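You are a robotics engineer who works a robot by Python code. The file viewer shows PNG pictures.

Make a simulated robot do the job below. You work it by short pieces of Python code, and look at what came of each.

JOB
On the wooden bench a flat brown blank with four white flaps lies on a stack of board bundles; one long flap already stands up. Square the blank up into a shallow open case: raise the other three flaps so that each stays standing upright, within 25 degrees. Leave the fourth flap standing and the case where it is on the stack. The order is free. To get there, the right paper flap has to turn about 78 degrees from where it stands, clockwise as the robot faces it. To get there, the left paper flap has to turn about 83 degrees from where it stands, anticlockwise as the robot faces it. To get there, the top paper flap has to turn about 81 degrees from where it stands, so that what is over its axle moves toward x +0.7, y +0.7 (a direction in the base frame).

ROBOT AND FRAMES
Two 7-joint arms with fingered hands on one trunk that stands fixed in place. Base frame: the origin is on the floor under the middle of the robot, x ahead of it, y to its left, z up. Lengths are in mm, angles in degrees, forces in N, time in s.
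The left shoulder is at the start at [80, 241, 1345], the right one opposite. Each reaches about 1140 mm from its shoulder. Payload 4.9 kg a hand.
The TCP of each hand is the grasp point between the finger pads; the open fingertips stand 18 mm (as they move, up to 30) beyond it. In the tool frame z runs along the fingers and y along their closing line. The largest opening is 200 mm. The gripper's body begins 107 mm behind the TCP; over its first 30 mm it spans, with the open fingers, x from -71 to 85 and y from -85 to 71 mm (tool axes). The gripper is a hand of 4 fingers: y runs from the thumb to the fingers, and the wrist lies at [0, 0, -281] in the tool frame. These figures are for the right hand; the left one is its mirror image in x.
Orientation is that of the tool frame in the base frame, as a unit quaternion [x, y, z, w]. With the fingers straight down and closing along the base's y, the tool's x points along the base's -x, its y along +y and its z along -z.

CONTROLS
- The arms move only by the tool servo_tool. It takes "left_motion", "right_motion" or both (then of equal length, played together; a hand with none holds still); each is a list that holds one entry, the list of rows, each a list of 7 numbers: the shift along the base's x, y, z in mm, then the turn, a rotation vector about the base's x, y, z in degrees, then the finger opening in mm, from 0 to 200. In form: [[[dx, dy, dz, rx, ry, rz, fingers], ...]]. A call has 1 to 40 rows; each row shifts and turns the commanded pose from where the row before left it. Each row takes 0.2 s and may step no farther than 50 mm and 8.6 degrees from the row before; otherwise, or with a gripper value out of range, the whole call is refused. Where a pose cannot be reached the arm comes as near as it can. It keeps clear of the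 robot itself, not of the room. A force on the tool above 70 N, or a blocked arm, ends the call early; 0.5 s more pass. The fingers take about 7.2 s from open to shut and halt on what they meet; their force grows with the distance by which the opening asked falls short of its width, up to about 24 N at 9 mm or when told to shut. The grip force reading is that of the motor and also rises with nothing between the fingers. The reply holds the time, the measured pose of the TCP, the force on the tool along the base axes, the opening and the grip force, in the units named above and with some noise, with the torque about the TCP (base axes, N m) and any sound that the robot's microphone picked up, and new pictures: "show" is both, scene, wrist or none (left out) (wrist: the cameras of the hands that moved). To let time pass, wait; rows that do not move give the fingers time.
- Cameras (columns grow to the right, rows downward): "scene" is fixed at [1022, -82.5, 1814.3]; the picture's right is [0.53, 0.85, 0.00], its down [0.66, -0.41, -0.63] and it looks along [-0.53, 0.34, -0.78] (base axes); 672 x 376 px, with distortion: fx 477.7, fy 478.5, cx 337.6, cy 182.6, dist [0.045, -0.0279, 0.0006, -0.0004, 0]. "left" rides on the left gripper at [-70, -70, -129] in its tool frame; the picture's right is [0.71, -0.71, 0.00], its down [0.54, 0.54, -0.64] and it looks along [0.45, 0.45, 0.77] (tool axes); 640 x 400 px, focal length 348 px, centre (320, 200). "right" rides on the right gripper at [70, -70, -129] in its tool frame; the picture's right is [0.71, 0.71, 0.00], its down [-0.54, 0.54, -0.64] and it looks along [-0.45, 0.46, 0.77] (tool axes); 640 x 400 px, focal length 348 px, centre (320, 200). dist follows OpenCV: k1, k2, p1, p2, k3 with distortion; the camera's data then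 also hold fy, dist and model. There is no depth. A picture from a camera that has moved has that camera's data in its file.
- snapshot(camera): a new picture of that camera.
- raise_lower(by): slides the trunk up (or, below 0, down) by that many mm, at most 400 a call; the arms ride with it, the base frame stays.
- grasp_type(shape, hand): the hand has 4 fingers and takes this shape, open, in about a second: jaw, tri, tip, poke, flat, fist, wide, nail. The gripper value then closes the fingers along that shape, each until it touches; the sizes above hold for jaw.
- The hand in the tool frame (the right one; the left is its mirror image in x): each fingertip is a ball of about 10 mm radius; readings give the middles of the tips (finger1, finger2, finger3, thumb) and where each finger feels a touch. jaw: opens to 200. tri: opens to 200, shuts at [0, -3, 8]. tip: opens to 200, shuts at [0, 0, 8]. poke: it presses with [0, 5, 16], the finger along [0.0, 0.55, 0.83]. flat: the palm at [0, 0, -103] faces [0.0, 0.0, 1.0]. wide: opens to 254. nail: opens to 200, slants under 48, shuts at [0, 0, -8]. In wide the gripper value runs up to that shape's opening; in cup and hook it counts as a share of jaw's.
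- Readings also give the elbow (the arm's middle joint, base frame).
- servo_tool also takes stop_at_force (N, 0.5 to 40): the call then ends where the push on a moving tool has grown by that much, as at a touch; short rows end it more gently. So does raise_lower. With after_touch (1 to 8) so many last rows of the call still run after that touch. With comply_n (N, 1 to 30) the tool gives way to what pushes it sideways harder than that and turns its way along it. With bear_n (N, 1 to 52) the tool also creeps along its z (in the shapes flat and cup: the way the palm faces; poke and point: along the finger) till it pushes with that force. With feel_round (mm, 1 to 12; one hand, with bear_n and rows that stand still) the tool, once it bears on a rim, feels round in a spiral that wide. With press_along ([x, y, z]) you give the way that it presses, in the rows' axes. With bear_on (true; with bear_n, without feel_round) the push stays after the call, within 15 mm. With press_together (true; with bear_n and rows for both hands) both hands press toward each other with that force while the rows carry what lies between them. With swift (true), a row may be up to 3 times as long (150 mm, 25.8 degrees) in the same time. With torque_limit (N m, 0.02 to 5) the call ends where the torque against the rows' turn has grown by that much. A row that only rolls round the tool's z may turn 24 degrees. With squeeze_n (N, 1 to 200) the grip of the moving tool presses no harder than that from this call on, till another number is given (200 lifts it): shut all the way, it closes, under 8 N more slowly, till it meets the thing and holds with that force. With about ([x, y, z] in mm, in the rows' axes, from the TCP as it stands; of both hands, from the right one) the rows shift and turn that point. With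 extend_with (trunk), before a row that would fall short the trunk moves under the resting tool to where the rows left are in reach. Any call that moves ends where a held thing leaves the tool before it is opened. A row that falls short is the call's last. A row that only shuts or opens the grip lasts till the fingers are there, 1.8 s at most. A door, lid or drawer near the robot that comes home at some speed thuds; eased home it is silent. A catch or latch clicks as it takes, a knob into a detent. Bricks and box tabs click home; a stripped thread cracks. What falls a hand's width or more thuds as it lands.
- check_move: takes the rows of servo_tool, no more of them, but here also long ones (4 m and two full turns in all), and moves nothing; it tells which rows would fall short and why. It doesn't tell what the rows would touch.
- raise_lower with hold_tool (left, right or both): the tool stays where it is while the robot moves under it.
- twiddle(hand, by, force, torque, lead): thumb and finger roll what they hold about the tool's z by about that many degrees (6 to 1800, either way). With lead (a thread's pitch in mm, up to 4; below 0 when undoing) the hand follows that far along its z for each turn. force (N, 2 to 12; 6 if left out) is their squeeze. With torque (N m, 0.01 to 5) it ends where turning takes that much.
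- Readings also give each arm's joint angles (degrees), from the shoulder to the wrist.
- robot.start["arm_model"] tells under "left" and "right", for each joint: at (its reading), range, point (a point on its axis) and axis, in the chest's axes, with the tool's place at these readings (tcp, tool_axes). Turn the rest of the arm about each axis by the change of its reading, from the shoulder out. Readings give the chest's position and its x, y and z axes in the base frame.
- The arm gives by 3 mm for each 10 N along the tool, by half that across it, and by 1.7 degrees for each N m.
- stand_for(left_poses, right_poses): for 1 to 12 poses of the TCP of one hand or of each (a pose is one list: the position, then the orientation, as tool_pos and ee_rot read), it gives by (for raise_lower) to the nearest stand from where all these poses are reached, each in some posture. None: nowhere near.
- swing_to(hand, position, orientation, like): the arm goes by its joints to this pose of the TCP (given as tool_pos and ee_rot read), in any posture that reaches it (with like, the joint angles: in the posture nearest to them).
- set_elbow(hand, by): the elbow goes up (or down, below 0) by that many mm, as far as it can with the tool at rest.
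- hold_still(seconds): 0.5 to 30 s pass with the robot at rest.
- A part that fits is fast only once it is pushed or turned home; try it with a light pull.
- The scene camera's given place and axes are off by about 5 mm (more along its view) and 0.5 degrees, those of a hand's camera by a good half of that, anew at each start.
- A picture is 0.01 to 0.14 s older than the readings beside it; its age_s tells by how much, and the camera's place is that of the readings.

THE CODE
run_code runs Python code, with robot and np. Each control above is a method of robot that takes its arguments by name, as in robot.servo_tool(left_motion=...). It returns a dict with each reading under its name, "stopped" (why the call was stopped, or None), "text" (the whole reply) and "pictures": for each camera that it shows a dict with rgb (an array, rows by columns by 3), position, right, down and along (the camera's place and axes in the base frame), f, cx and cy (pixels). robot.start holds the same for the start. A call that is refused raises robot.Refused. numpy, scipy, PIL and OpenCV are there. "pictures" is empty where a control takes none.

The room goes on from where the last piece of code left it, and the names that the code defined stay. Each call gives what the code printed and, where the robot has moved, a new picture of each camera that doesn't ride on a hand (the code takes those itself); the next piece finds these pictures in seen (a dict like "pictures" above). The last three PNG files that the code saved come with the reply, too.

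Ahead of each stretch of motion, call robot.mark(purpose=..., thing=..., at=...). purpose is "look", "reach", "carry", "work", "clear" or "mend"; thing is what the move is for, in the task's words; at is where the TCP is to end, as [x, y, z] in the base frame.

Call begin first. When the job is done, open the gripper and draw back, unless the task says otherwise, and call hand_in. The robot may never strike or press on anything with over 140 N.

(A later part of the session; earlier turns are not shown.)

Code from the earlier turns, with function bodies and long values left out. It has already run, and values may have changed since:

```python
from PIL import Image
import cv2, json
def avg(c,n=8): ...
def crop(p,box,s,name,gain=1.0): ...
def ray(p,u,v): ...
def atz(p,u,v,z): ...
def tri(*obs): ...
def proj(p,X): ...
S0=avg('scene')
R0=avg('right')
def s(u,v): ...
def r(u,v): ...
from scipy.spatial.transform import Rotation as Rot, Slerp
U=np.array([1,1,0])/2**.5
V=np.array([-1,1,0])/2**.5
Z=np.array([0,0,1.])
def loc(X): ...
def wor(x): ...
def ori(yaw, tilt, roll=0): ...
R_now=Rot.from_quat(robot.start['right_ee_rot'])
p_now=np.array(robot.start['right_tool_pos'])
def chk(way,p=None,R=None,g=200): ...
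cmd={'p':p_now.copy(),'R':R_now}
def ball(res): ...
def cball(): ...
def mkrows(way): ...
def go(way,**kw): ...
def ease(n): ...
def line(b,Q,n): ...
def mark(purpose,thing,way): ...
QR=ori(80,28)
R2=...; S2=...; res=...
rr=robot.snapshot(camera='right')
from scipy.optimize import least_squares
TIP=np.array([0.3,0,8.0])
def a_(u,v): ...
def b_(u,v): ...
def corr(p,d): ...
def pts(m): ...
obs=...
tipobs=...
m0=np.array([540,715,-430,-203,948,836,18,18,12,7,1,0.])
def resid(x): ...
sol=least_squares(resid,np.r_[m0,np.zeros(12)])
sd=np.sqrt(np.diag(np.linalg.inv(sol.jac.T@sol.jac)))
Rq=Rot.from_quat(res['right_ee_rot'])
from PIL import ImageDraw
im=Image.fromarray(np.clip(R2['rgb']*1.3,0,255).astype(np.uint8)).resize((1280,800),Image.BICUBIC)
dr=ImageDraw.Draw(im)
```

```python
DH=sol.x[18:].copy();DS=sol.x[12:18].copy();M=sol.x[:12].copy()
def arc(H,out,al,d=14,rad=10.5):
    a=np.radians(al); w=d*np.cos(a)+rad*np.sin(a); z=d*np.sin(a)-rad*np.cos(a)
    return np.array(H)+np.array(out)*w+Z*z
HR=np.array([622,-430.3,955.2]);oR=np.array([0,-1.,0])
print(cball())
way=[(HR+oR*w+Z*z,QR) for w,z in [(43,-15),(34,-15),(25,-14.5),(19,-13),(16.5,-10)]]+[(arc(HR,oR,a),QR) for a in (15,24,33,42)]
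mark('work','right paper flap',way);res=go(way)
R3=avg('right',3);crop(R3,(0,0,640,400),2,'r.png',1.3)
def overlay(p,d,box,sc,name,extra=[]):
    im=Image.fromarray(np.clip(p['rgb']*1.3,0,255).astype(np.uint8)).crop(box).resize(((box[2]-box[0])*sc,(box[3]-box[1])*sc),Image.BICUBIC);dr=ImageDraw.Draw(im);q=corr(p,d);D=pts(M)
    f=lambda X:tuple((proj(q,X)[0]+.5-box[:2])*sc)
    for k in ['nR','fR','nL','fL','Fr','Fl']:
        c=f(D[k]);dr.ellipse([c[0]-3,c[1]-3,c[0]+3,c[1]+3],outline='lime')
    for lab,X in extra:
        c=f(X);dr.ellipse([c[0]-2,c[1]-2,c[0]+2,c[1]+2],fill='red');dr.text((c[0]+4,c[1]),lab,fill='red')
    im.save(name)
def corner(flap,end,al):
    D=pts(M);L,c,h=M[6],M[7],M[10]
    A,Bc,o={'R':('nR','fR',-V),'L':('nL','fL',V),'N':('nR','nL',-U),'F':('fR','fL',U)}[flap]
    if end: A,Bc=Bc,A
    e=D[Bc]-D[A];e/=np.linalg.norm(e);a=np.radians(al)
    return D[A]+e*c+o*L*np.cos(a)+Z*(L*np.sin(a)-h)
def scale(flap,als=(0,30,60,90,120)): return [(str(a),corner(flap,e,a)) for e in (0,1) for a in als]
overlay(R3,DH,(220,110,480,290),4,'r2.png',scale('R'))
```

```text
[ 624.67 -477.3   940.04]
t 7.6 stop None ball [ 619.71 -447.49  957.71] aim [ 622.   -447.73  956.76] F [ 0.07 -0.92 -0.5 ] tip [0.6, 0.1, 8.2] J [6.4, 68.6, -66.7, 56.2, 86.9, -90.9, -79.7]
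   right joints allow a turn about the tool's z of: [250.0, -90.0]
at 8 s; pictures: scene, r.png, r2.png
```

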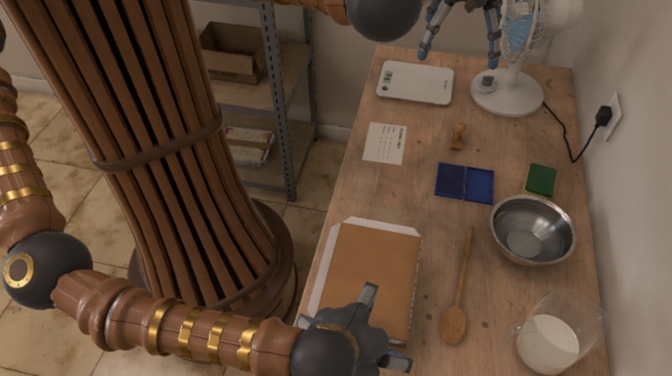

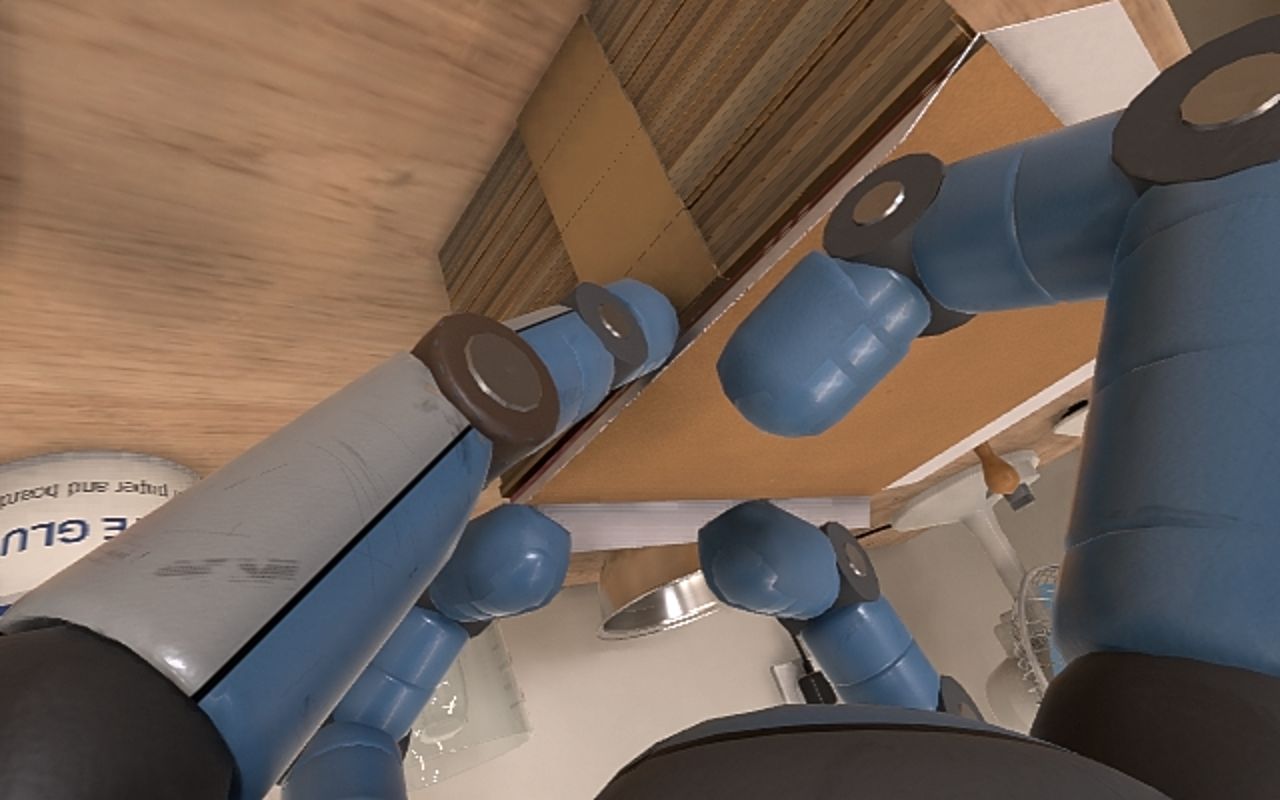

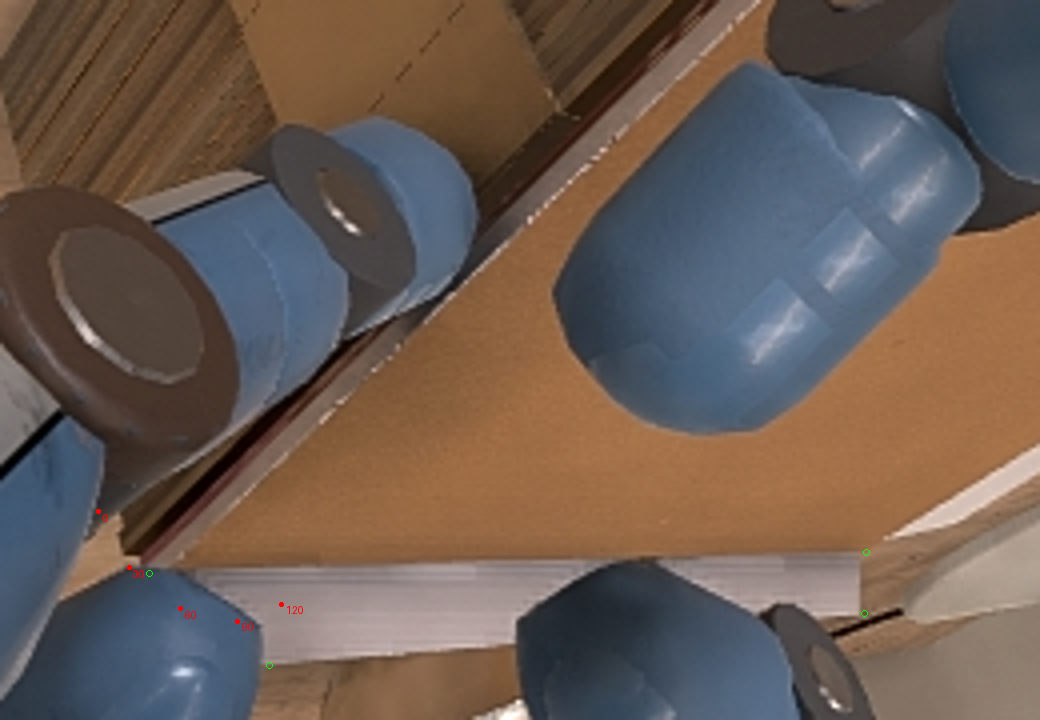

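```python
overlay(R3,DH,(300,0,600,220),4,'r0.png',scale('R',(30,45,60,90,120)))
way=[(arc(HR,oR,a,d=13.5),QR) for a in (54,67,80,92,102,108)]
mark('work','right paper flap',way);res=go(way)
R4=avg('right',3);crop(R4,(0,0,640,400),2,'r.png',1.3)
overlay(R4,DH,(220,0,560,290),4,'r2.png',scale('R',(60,75,90,105,120,135)))
```

```text
t 9.1 stop None ball [ 618.43 -435.2   972.41] aim [ 622.   -436.11  971.28] F [0.49 0.21 0.4 ] tip [0.6, 0.1, 8.2] J [6.7, 68.8, -66.3, 59.0, 86.8, -91.7, -77.2]
   right joints allow a turn about the tool's z of: [250.0, -90.0]
at 9 s; pictures: scene, r0.png, r.png, r2.png
```

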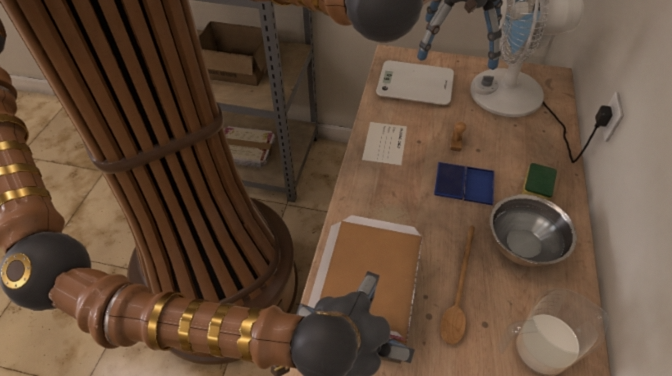

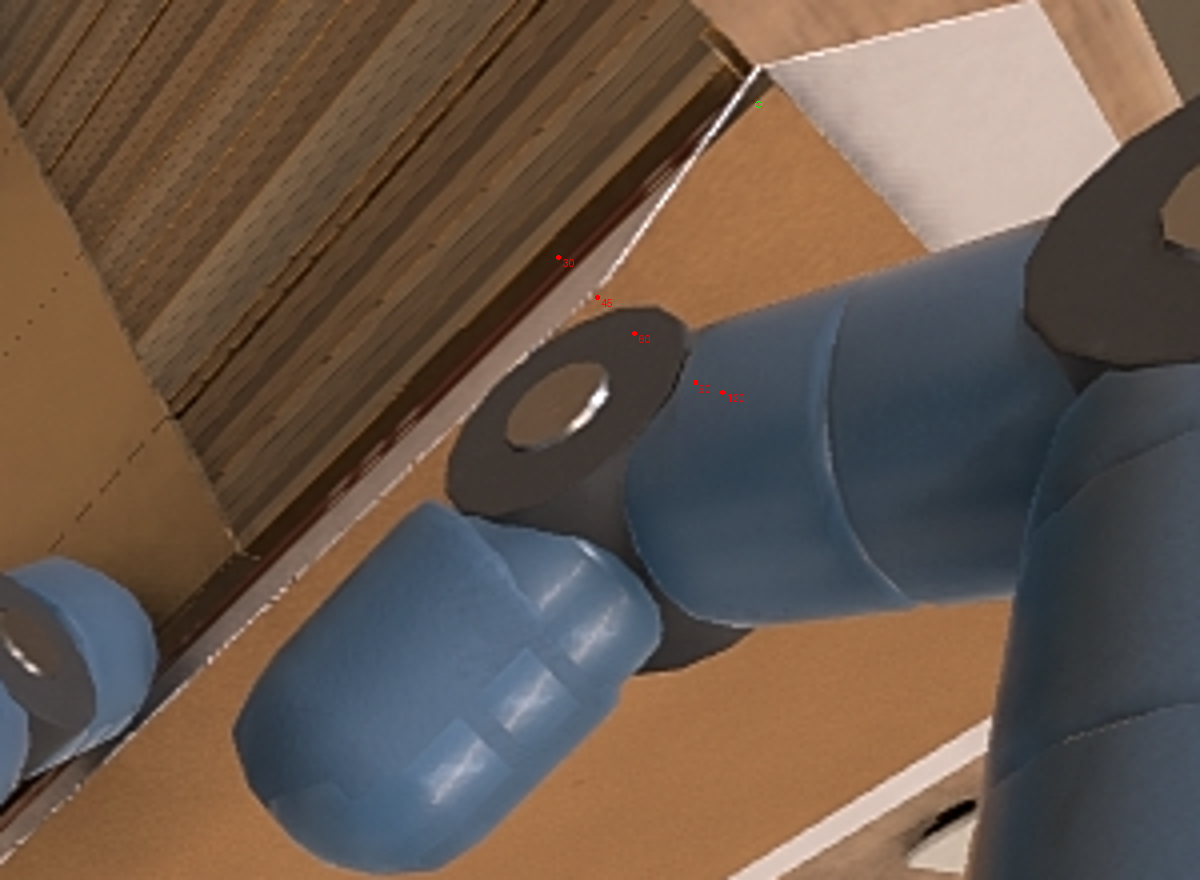

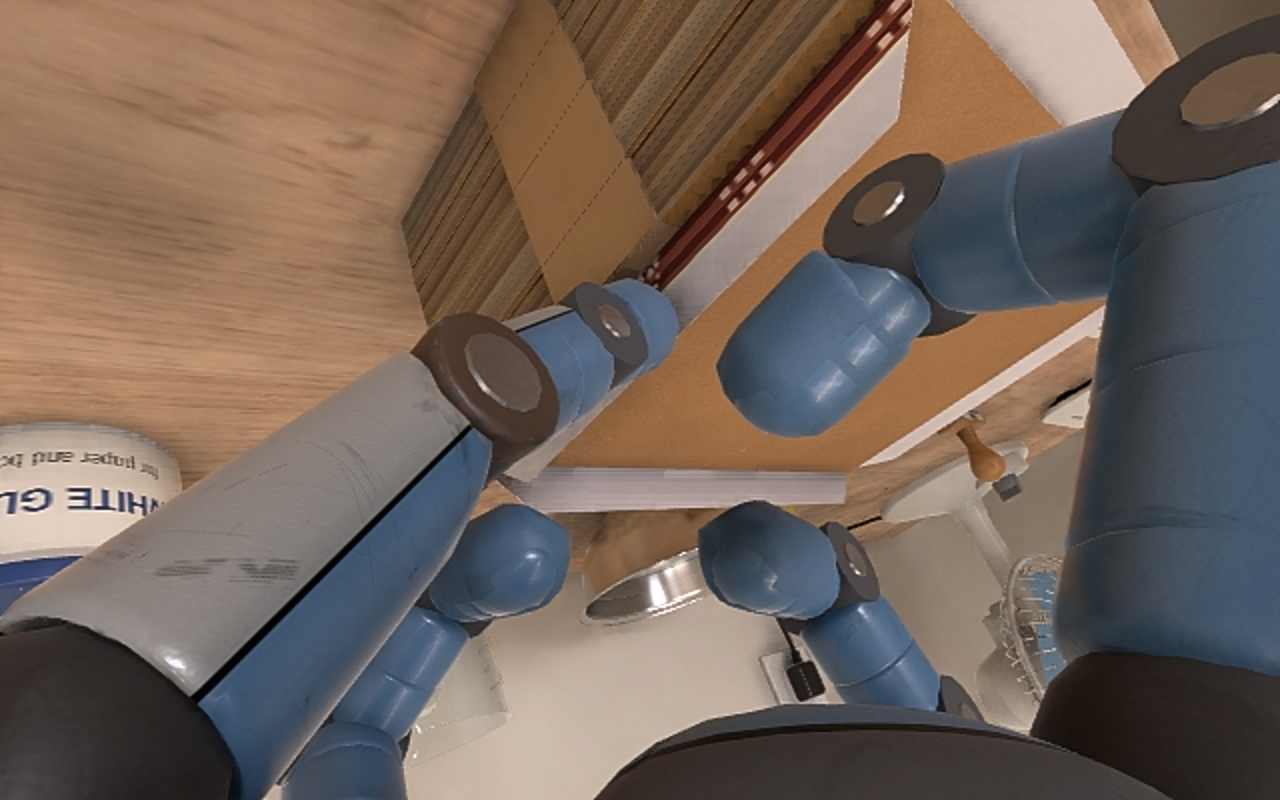

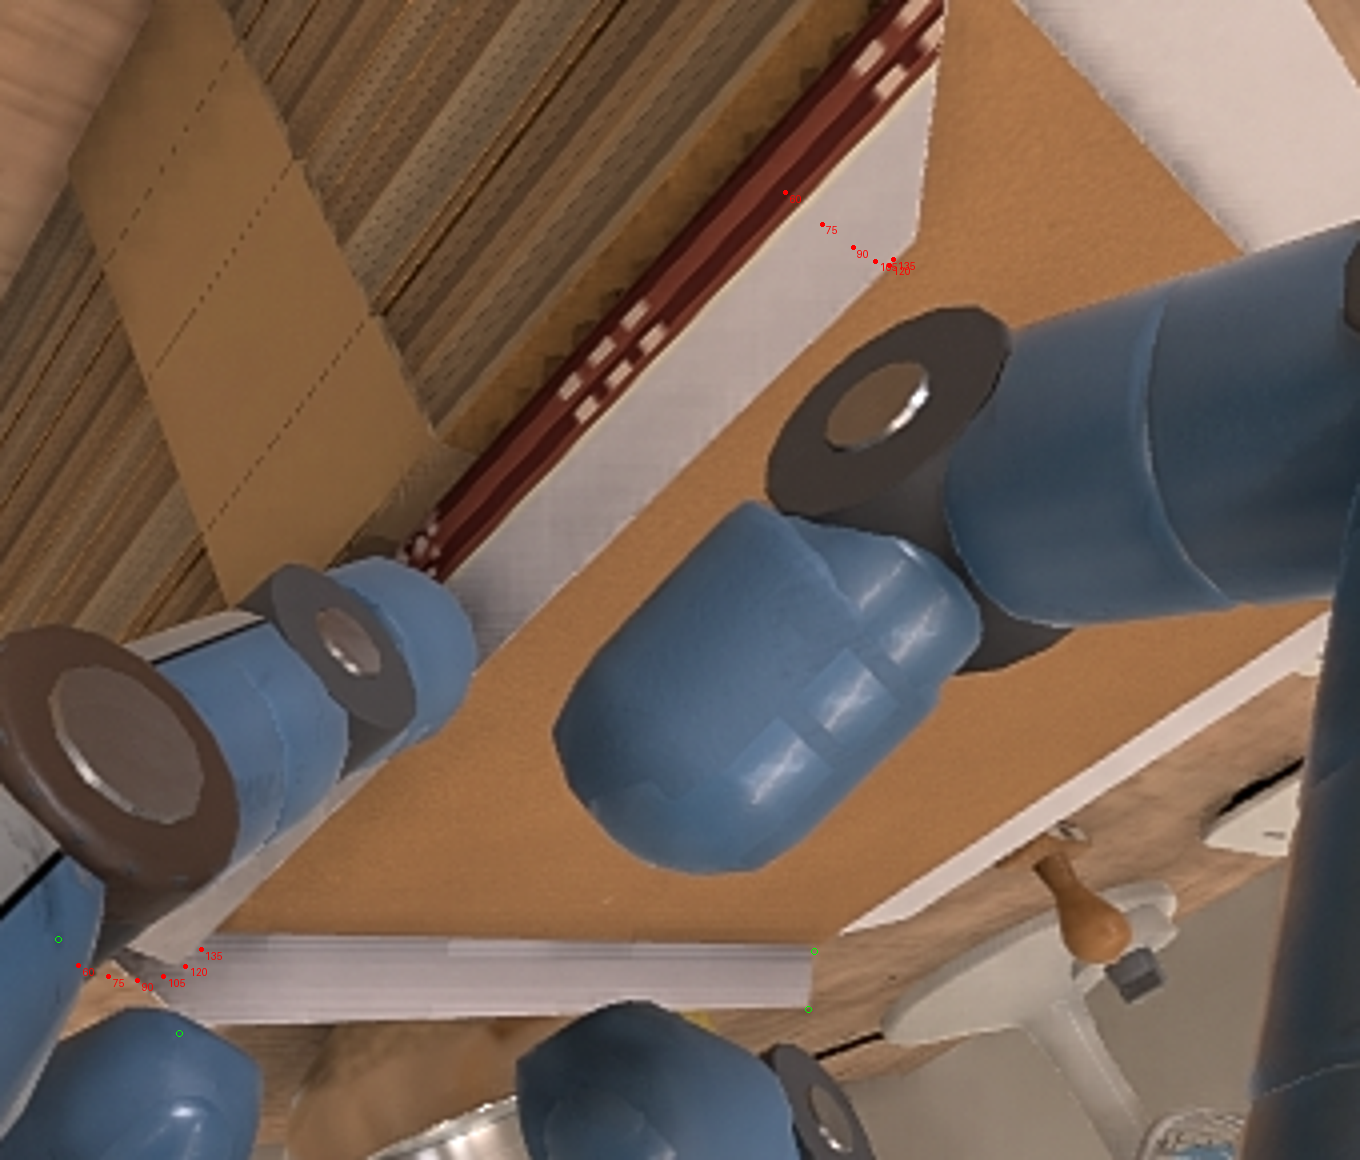

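```python
S4=avg('scene',8)
def shift(A,Bq,box):
    a=cv2.cvtColor(A['rgb'],cv2.COLOR_RGB2GRAY).astype(np.float32)[box[1]:box[3],box[0]:box[2]];b=cv2.cvtColor(Bq['rgb'],cv2.COLOR_RGB2GRAY).astype(np.float32)[box[1]:box[3],box[0]:box[2]]
    W=np.eye(2,3,dtype=np.float32);cc,W=cv2.findTransformECC(a,b,W,cv2.MOTION_TRANSLATION,(3,100,1e-5),None,3);return W[:,2],round(cc,3)
for n,bx in {'nL':(328,210,360,238),'fL':(400,218,430,246),'label':(355,115,412,170),'pad':(428,155,500,208)}.items(): print(n,shift(S0,S2,bx),shift(S0,S4,bx))
a=Image.fromarray(np.clip(S0['rgb']*1.4,0,255).astype(np.uint8)).crop((295,205,435,330)).resize((700,625),Image.BICUBIC);b=Image.fromarray(np.clip(S4['rgb']*1.4,0,255).astype(np.uint8)).crop((295,205,435,330)).resize((700,625),Image.BICUBIC)
Image.fromarray(np.hstack([a,b])).save('s.png')
```

```text
nL (array([-0.02,  0.  ], dtype=float32), 0.996) (array([ 0.32, -1.29], dtype=float32), 0.888)
fL (array([-0.01, -0.02], dtype=float32), 0.999) (array([-0.07, -1.16], dtype=float32), 0.98)
label (array([0.  , 0.03], dtype=float32), 0.999) (array([0.01, 0.02], dtype=float32), 0.999)
pad (array([ 0.05, -0.05], dtype=float32), 0.999) (array([ 0.04, -0.04], dtype=float32), 0.999)
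at 9 s; pictures: s.png
```

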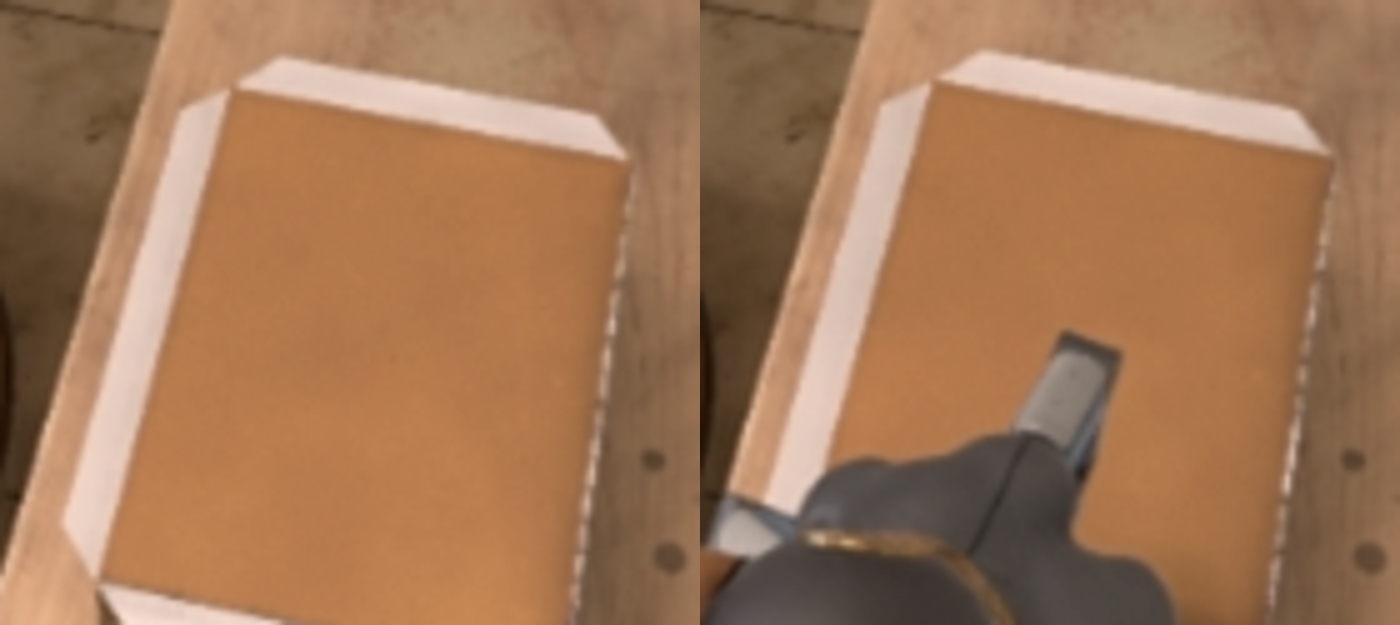

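```python
way=line(HR+np.array([-4,-26,26]),QR,4)
mark('clear','right paper flap',way);res=go(way)
R5=avg('right',4);S5=avg('scene',6);crop(R5,(0,0,640,400),2,'r.png',1.3)
M[2:4]+=3.3
overlay(R5,DH,(220,0,560,290),4,'r2.png',scale('R',(45,60,75,90,105,120)))
```

```text
t 10.3 stop None ball [ 615.21 -454.98  983.12] aim [ 618.  -456.3  981.2] F [ 0.21 -0.21 -0.1 ] tip [0.6, 0.1, 8.2] J [7.7, 70.3, -66.9, 57.8, 88.4, -92.3, -78.6]
   right joints allow a turn about the tool's z of: [250.0, -90.0]
at 10 s; pictures: scene, r.png, r2.png
```

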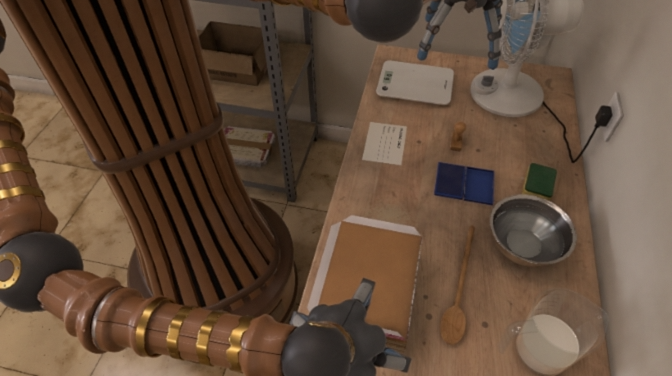

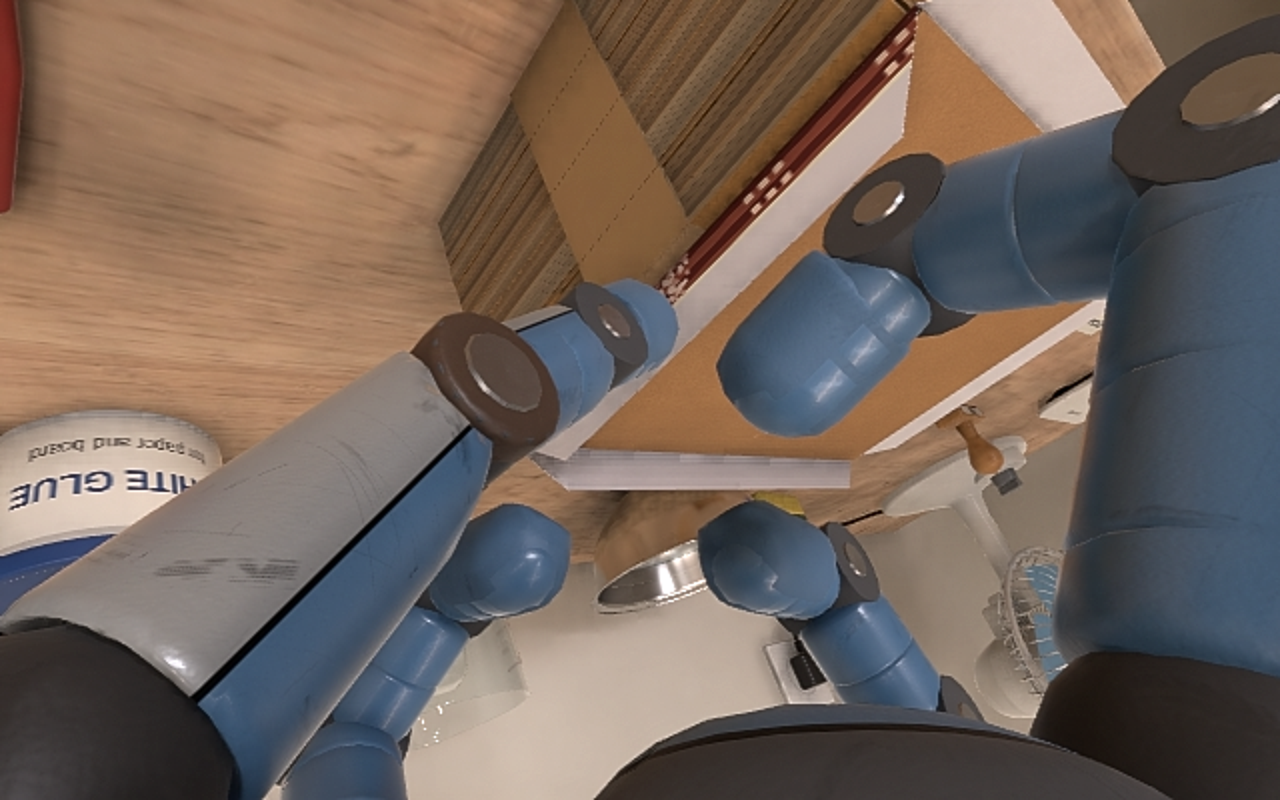

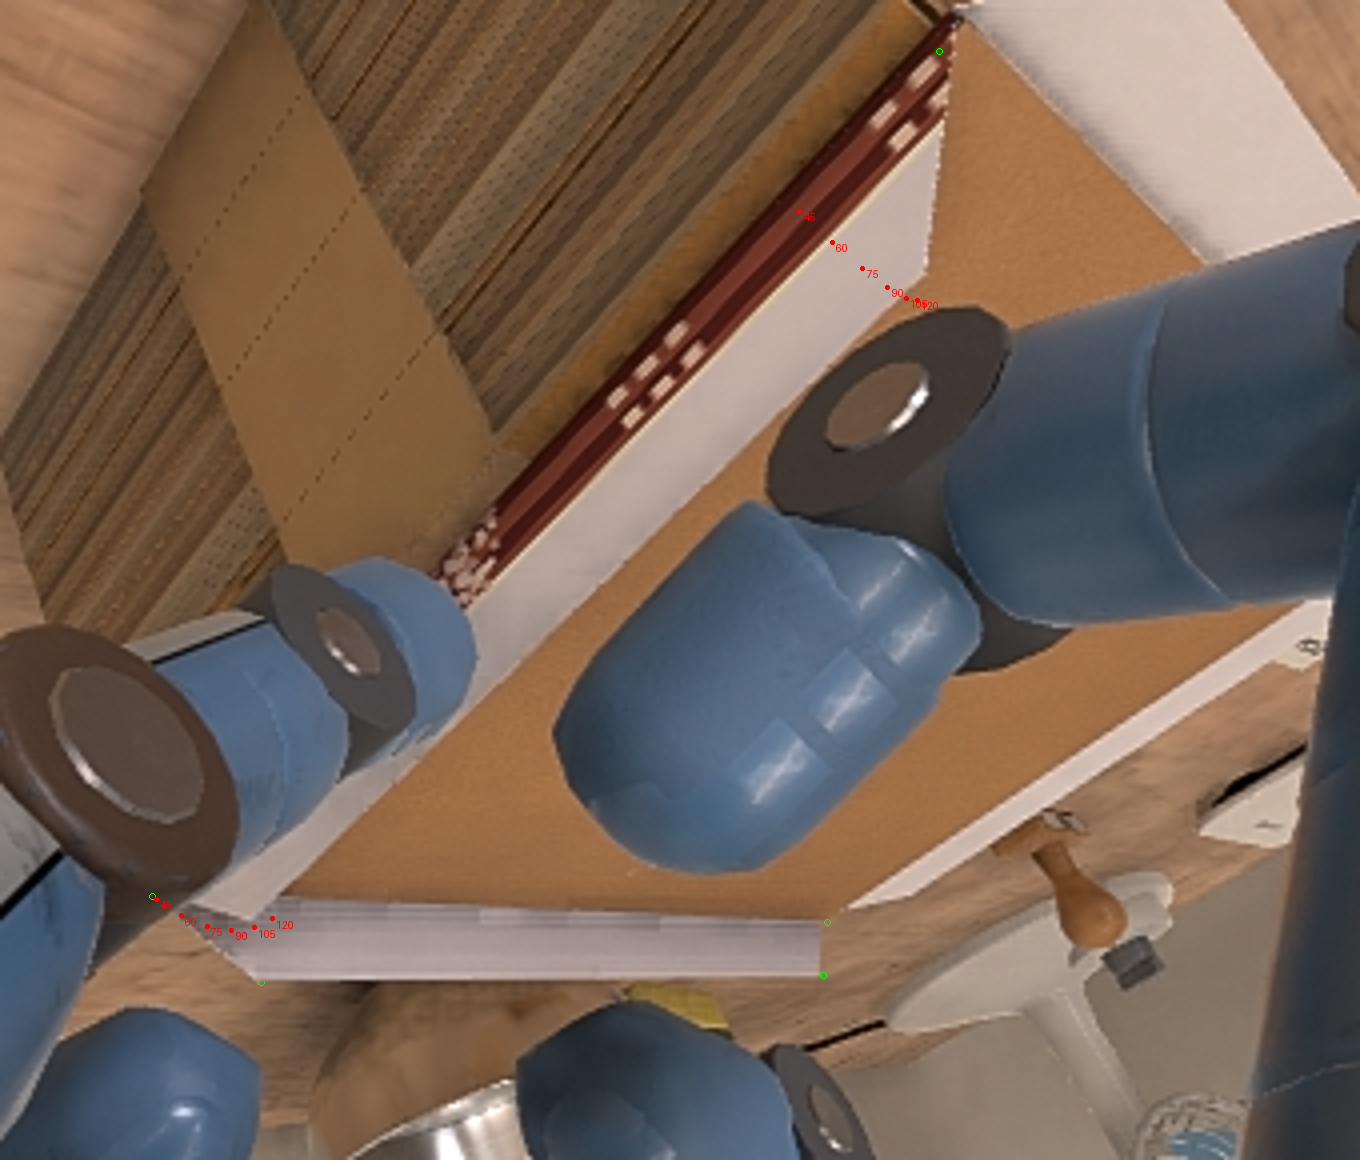

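```python
def px(p,x0,y0,sc): return lambda u,v:(p,x0+u/sc-.5,y0+v/sc-.5)
c3=px(R3,300,0,4);c3b=px(R3,220,110,4);c4=px(R4,220,0,4);c5=px(R5,220,0,4)
# general fit: named parameters with priors
PR={'uc':(620,30),'vc':(-316,30),'W':(174,10),'Ln':(228,10),'zt':(955,20),'zb':(845,20),'L':(18.5,3),'c':(18,3),'h':(1,.7),'yaw':(0,1),
    'R0':(9.5,3),'L0':(9.5,3),'N0':(9,.5),'F0':(90,6),'du1':(0,3),'dv1':(3,5),'dy1':(0,1),'Ra':(50,30),'Rb':(105,30),'R1':(100,30)}
def point(P,k,st):
    sh=st.get('sh');du,dv,dy=(P['du'+sh],P['dv'+sh],P['dy'+sh]) if sh and k[0]!='b' else (0,0,0)
    a,b=P['W']/2,P['Ln']/2;L,c=P['L'],P['c'];zt=P['zt']
    if k in('nR','fR','nL','fL'): x=[a if k[0]=='f' else -a,b if k[1]=='L' else -b,zt]
    elif k[0]=='b': x=[a if k[1]=='f' else -a,b if k[-1]=='L' else -b,P['zb']]
    else:
        al=np.radians(P[st.get(k[0],k[0]+'0')]);w=L*np.cos(al);z=zt-P['h']+L*np.sin(al)
        if k[0] in 'RL': x=[(a-c)*(1 if k[1]=='f' else -1),(b+w)*(1 if k[0]=='L' else -1),z]
        else: x=[(a+w)*(1 if k[0]=='F' else -1),(b-c)*(1 if k[1]=='l' else -1),z]
    t=np.radians(P['yaw']+dy);return wor([P['uc']+du+x[0]*np.cos(t)-x[1]*np.sin(t),P['vc']+dv+x[0]*np.sin(t)+x[1]*np.cos(t),x[2]])
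OB=[(k,o,{}) for k,o in obs]
OB+=[(k,o,{'R':'Ra'}) for k,o in [('nR',c3(772,82)),('Rn',c3(606,284)),('Nr',c3(1033,0)),('Fl',c3b(860,617)),('bf',(R3,219,127))]]
st={'sh':'1','R':'Rb'};OB+=[(k,o,st) for k,o in [('Rn',c4(916,240)),('Rf',c4(183,963)),('Fl',c4(808,1006))]]
st={'sh':'1','R':'R1'};OB+=[(k,o,st) for k,o in [('Rn',c5(926,273)),('Rf',c5(252,920)),('Fl',c5(821,976)),('Fr',c5(258,980)),('nR',c5(962,23)),('Lf',c5(914,895)),('bf',(R5,219,111))]]
OB+=[('nL',s(324+2,124-9),st),('fL',s(884,224-8),st),('Ln',s(393+2,79-9),st),('Lf',s(835,162-8),st)]
def fit(show=True):
    global DH,DS,PF,PD
    names=list(PR);n=len(names);ids=[]
    for k,o,st in OB:
        if 'dist' not in o[0] and id(o[0]) not in ids: ids.append(id(o[0]))
    mu=np.array([PR[k][0] for k in names],float);sg=np.array([PR[k][1] for k in names],float)
    def f(x):
        P=dict(zip(names,x[:n]));ds,dh=x[n:n+6],x[n+6:n+12];e=x[n+12:].reshape(-1,6);out=[];cache={}
        for k,(p,u,v),st in OB:
            if id(p) not in cache: cache[id(p)]=corr(p,ds if 'dist' in p else dh+e[ids.index(id(p))])
            out+=list((proj(cache[id(p)],point(P,k,st))[0]-[u,v])/(1.5 if k[0]=='b' else .4 if 'dist' in p else .8))
        for p,X,u,v in tipobs: out+=list((proj(corr(p,dh),X)[0]-[u,v])/3)
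        return np.r_[out,(x[:n]-mu)/sg,ds/[5,5,8,.5,.5,.5],dh/[3,3,5,.3,.3,.3],(e/[.5,.5,.5,.12,.12,.12]).ravel()]
    so=least_squares(f,np.r_[mu,np.zeros(12+6*len(ids))]);sd=np.sqrt(np.diag(np.linalg.inv(so.jac.T@so.jac)))
    PF=dict(zip(names,so.x[:n]));DS,DH=so.x[n:n+6],so.x[n+6:n+12]
    print(', '.join(f'{k} {so.x[i]:.1f}±{sd[i]:.1f}' for i,k in enumerate(names)));print(DS,DH,'cost',so.cost)
    print([(OB[i][0],i,so.fun[2*i:2*i+2]) for i in range(len(OB)) if np.abs(so.fun[2*i:2*i+2]).max()>1.8])
fit()
for k in ['nR','nL','fR','fL']: print(k,loc(point(PF,k,st)))
```

```text
uc 619.4±1.3, vc -319.6±2.0, W 171.6±1.1, Ln 225.9±1.7, zt 957.1±1.4, zb 846.6±2.0, L 18.4±0.3, c 17.7±0.2, h 1.5±0.3, yaw 0.1±0.2, R0 7.6±1.5, L0 10.2±1.8, N0 8.8±0.5, F0 86.4±1.5, du1 -1.0±0.4, dv1 3.5±0.5, dy1 -0.3±0.1, Ra 47.2±1.2, Rb 108.5±3.5, R1 103.8±2.5
[-0.28  1.23  9.67  0.24 -0.43  0.03] [-0.28  2.03  6.12  0.07  0.4   0.05] cost 19.599008434014152
[]
nR [ 532.37 -428.85  957.11]
nL [ 532.98 -202.93  957.11]
fR [ 703.97 -429.31  957.11]
fL [ 704.57 -203.39  957.11]
at 10 s; pictures: none, as the robot has not moved
```

```python
def bez(P1,P2,P3,Q,n):
    P0=cball();P1,P2,P3=map(np.array,(P1,P2,P3));sl=Slerp([0,1],Rot.concatenate([cmd['R'],Q]))
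    return [((1-t)**3*P0+3*t*(1-t)**2*P1+3*t*t*(1-t)*P2+t**3*P3,sl(t)) for t in ease(n)]
QN=ori(0,28)
way=bez([525,-475,1008],[468,-415,998],[492,-316,942],QN,15)
c=robot.check_move(right_motion=[mkrows(way)[0]])['text'];print(c)
if c.startswith('every'):
    mark('reach','top paper flap (near long flap)',way); res=go(way)
    R6=avg('right',4);S6=avg('scene',6); crop(R6,(0,0,640,400),2,'r.png',1.3)
def ov(p,box,sc,name,st,flap=None,als=()):
    im=Image.fromarray(np.clip(p['rgb']*1.3,0,255).astype(np.uint8)).crop(box).resize(((box[2]-box[0])*sc,(box[3]-box[1])*sc),Image.BICUBIC);dr=ImageDraw.Draw(im);q=corr(p,DS if 'dist' in p else DH)
    f=lambda X:tuple((proj(q,X)[0]+.5-box[:2])*sc)
    for k in ['nR','fR','nL','fL','Fr','Fl','Rn','Rf','Ln','Lf','Nr','Nl']:
        c=f(point(PF,k,st))
        if max(map(abs,c))<5000: dr.ellipse([c[0]-3,c[1]-3,c[0]+3,c[1]+3],outline='lime');dr.text((c[0]+6,c[1]-14),k,fill='lime')
    for a in als:
        for e in ('rl' if flap in 'NF' else 'nf'):
            c=f(point({**PF,'x':a},flap+e,{**st,flap:'x'}));dr.ellipse([c[0]-2,c[1]-2,c[0]+2,c[1]+2],fill='red');dr.text((c[0]+4,c[1]),str(a),fill='red')
    im.save(name)
ov(R6,(220,0,560,300),4,'r2.png',st);ov(S6,(295,205,435,370),7,'s.png',st)
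```

```text
every row is in reach
right fingertips at the last pose, as now bent (base frame): [[530.0, 131.0, 985.0], [575.0, 129.0, 1000.0], [578.0, 83.0, 985.0], [570.0, 123.0, 944.0]]
t 13.6 stop None ball [ 490.32 -314.98  944.18] aim [ 492. -316.  942.] F [ 0.49 -0.92  0.3 ] tip [0.6, 0.1, 8.2] J [25.6, 44.5, -80.6, 121.5, 35.0, -94.8, 32.0]
   right joints allow a turn about the tool's z of: [170.0, -280.0]
at 14 s; pictures: scene, r.png, r2.png, s.png
```

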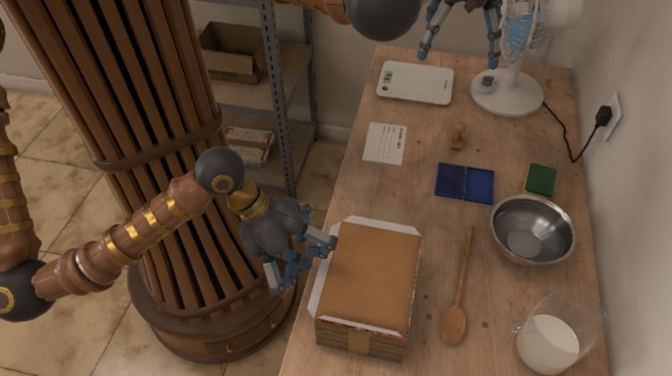

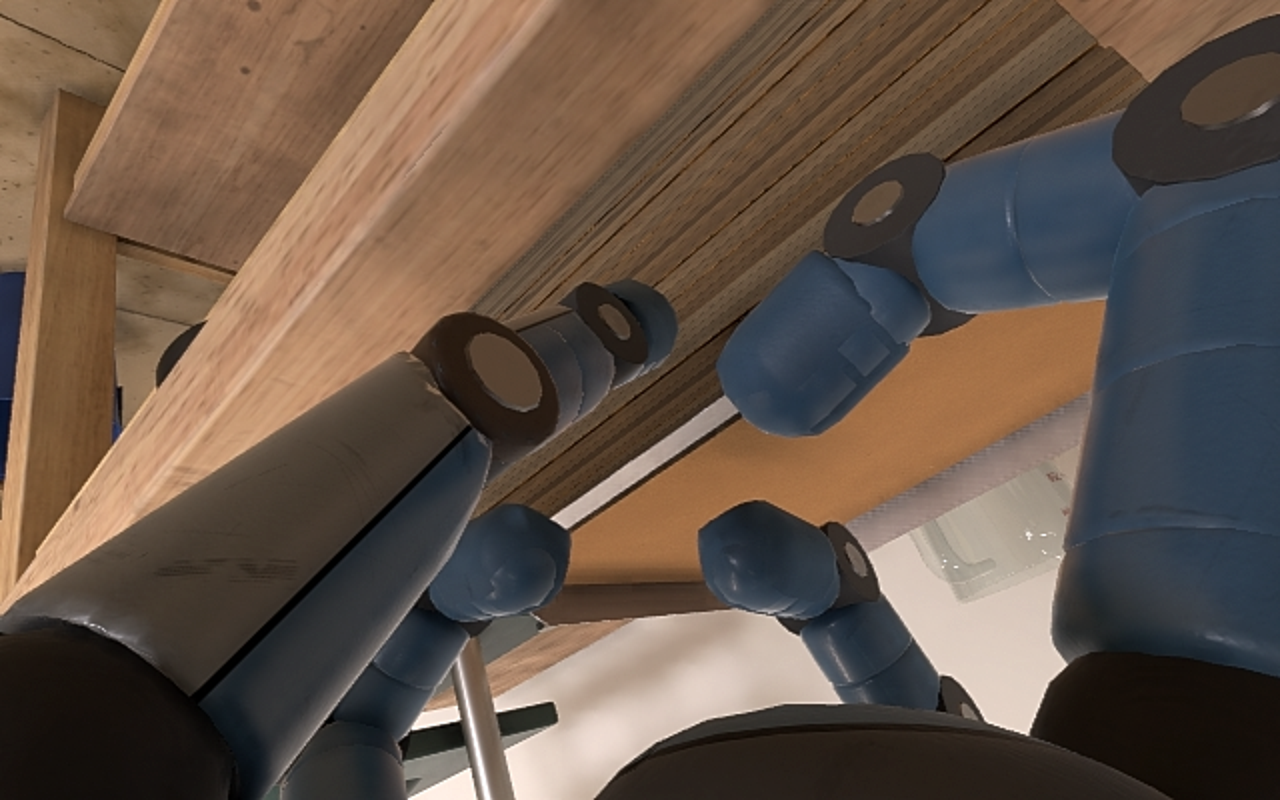

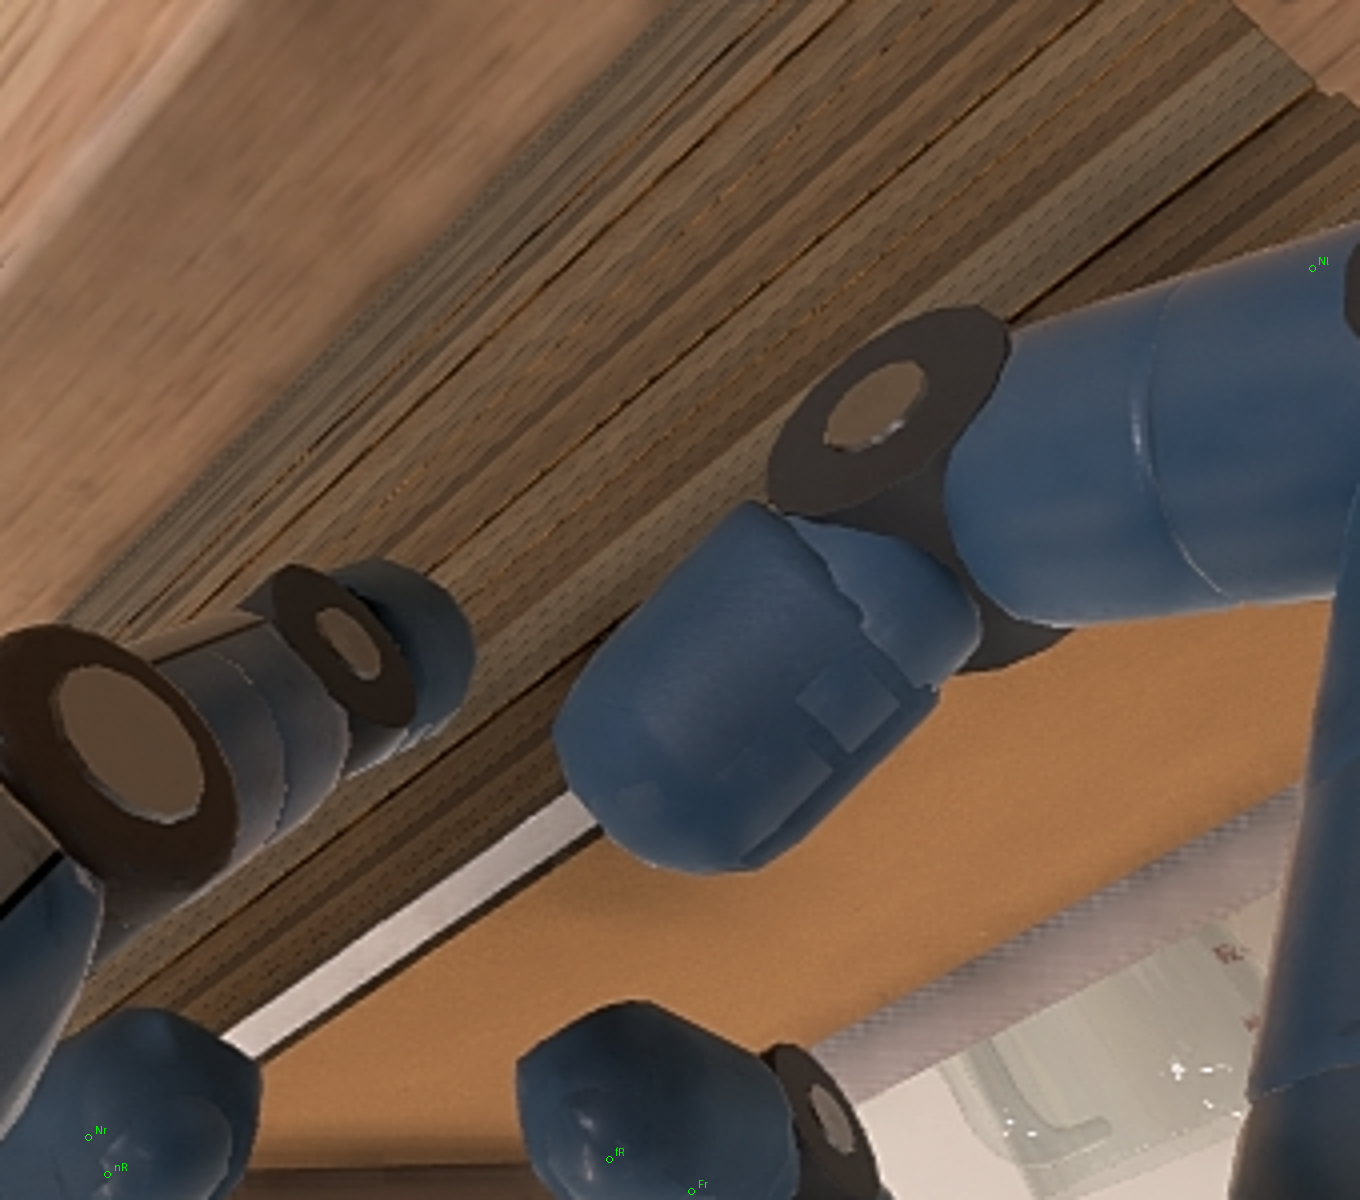

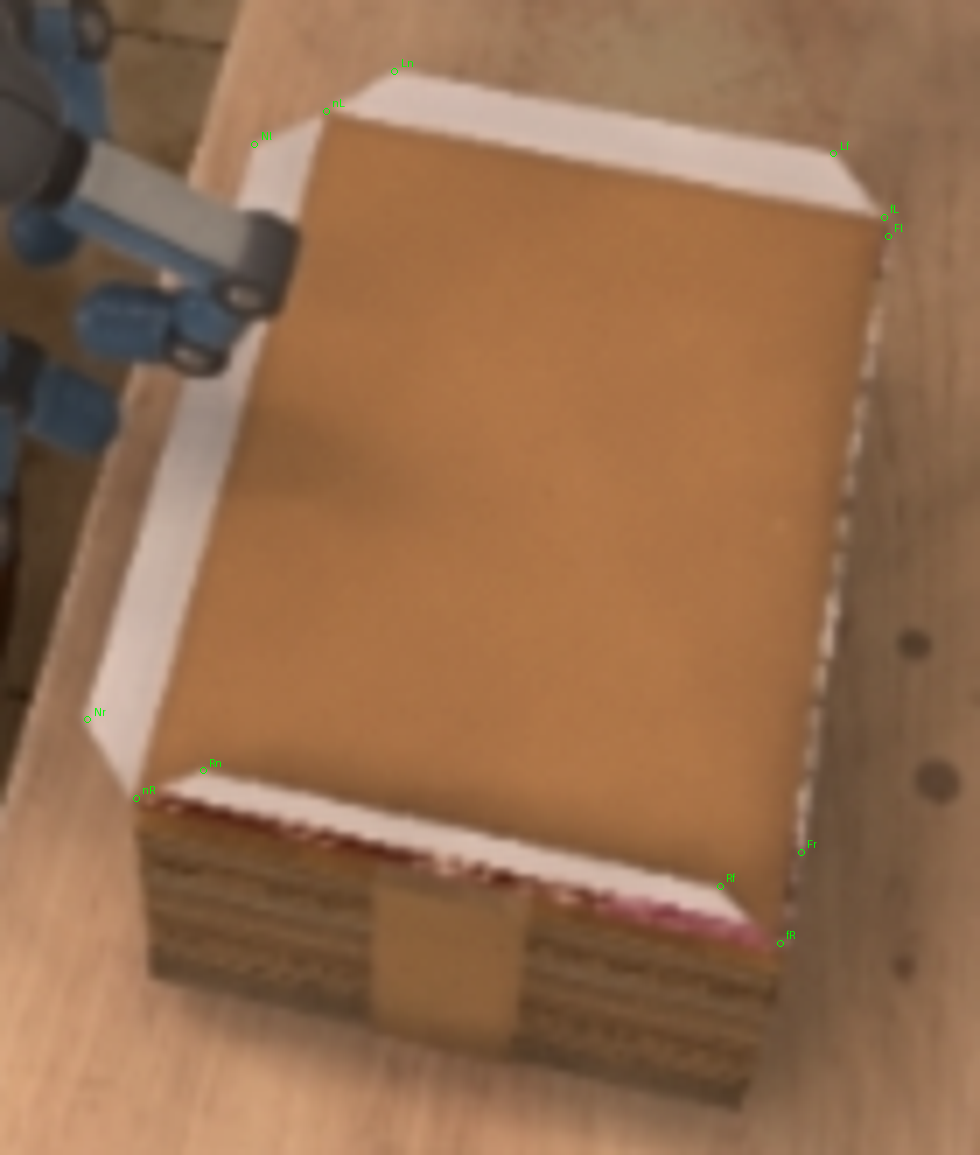

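```python
c6=px(corr(R6,DH),220,0,4)
for uv,z in [((600,838),957.1),((262,1063),957.1),((568,792),958.4),((222,1032),958.4),((1300,783),957.1),((815,1050),957.1),((1230,0),920),((1315,88),935),((660,5),846.6),((70,610),846.6)]: print(uv,loc(atz(*c6(*uv),z)))
print(proj(corr(R6,DH),point(PF,'Rn',st))*2)
```

```text
(600, 838) [ 532.77 -319.44  957.1 ]
(262, 1063) [ 530.65 -387.03  957.1 ]
(568, 792) [ 513.44 -312.48  958.4 ]
(222, 1032) [ 511.59 -376.27  958.4 ]
(1300, 783) [ 706.76 -245.31  957.1 ]
(815, 1050) [ 707.48 -365.84  957.1 ]
(1230, 0) [ 526.   -206.53  920.  ]
(1315, 88) [ 527.09 -206.91  935.  ]
(660, 5) [ 534.5  -251.62  846.6 ]
(70, 610) [ 536.48 -404.18  846.6 ]
[[550.99 624.1 ]]
at 14 s; pictures: none, as the robot has not moved
```

```python
HN=np.array([531.8,-316.5,954.2]);oN=np.array([-1.,0,0])
way=[(HN+oN*w+Z*z,QN) for w,z in [(36,-12.5),(28,-13),(21,-12),(17.5,-9.5)]]+[(arc(HN,oN,a,d),QN) for a,d in [(14,15),(26,15.5),(38,16.3),(49,17),(59,17.5),(68,17.2),(75,16.8)]]
mark('work','top paper flap (near long flap)',way);res=go(way)
R7=avg('right',4);S7=avg('scene',6)
ov(R7,(220,0,560,300),4,'r2.png',st,'N',(45,60,75,90,105));ov(S7,(295,205,435,370),7,'s.png',st,'N',(45,60,75,90,105))
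print(shift(S6,S7,(400,218,430,246)),shift(S6,S7,(375,318,415,340)))
```

```text
t 16.3 stop None ball [ 515.15 -316.04  969.79] aim [ 517.31 -316.5   967.71] F [ 0.14  0.14 -0.4 ] tip [0.6, 0.1, 8.2] J [21.1, 48.0, -76.5, 118.7, 38.1, -95.4, 33.0]
   right joints allow a turn about the tool's z of: [170.0, -270.0]
(array([0.15, 0.08], dtype=float32), 0.991) (array([-0.01, -0.01], dtype=float32), 0.998)
at 16 s; pictures: scene, r2.png, s.png
```

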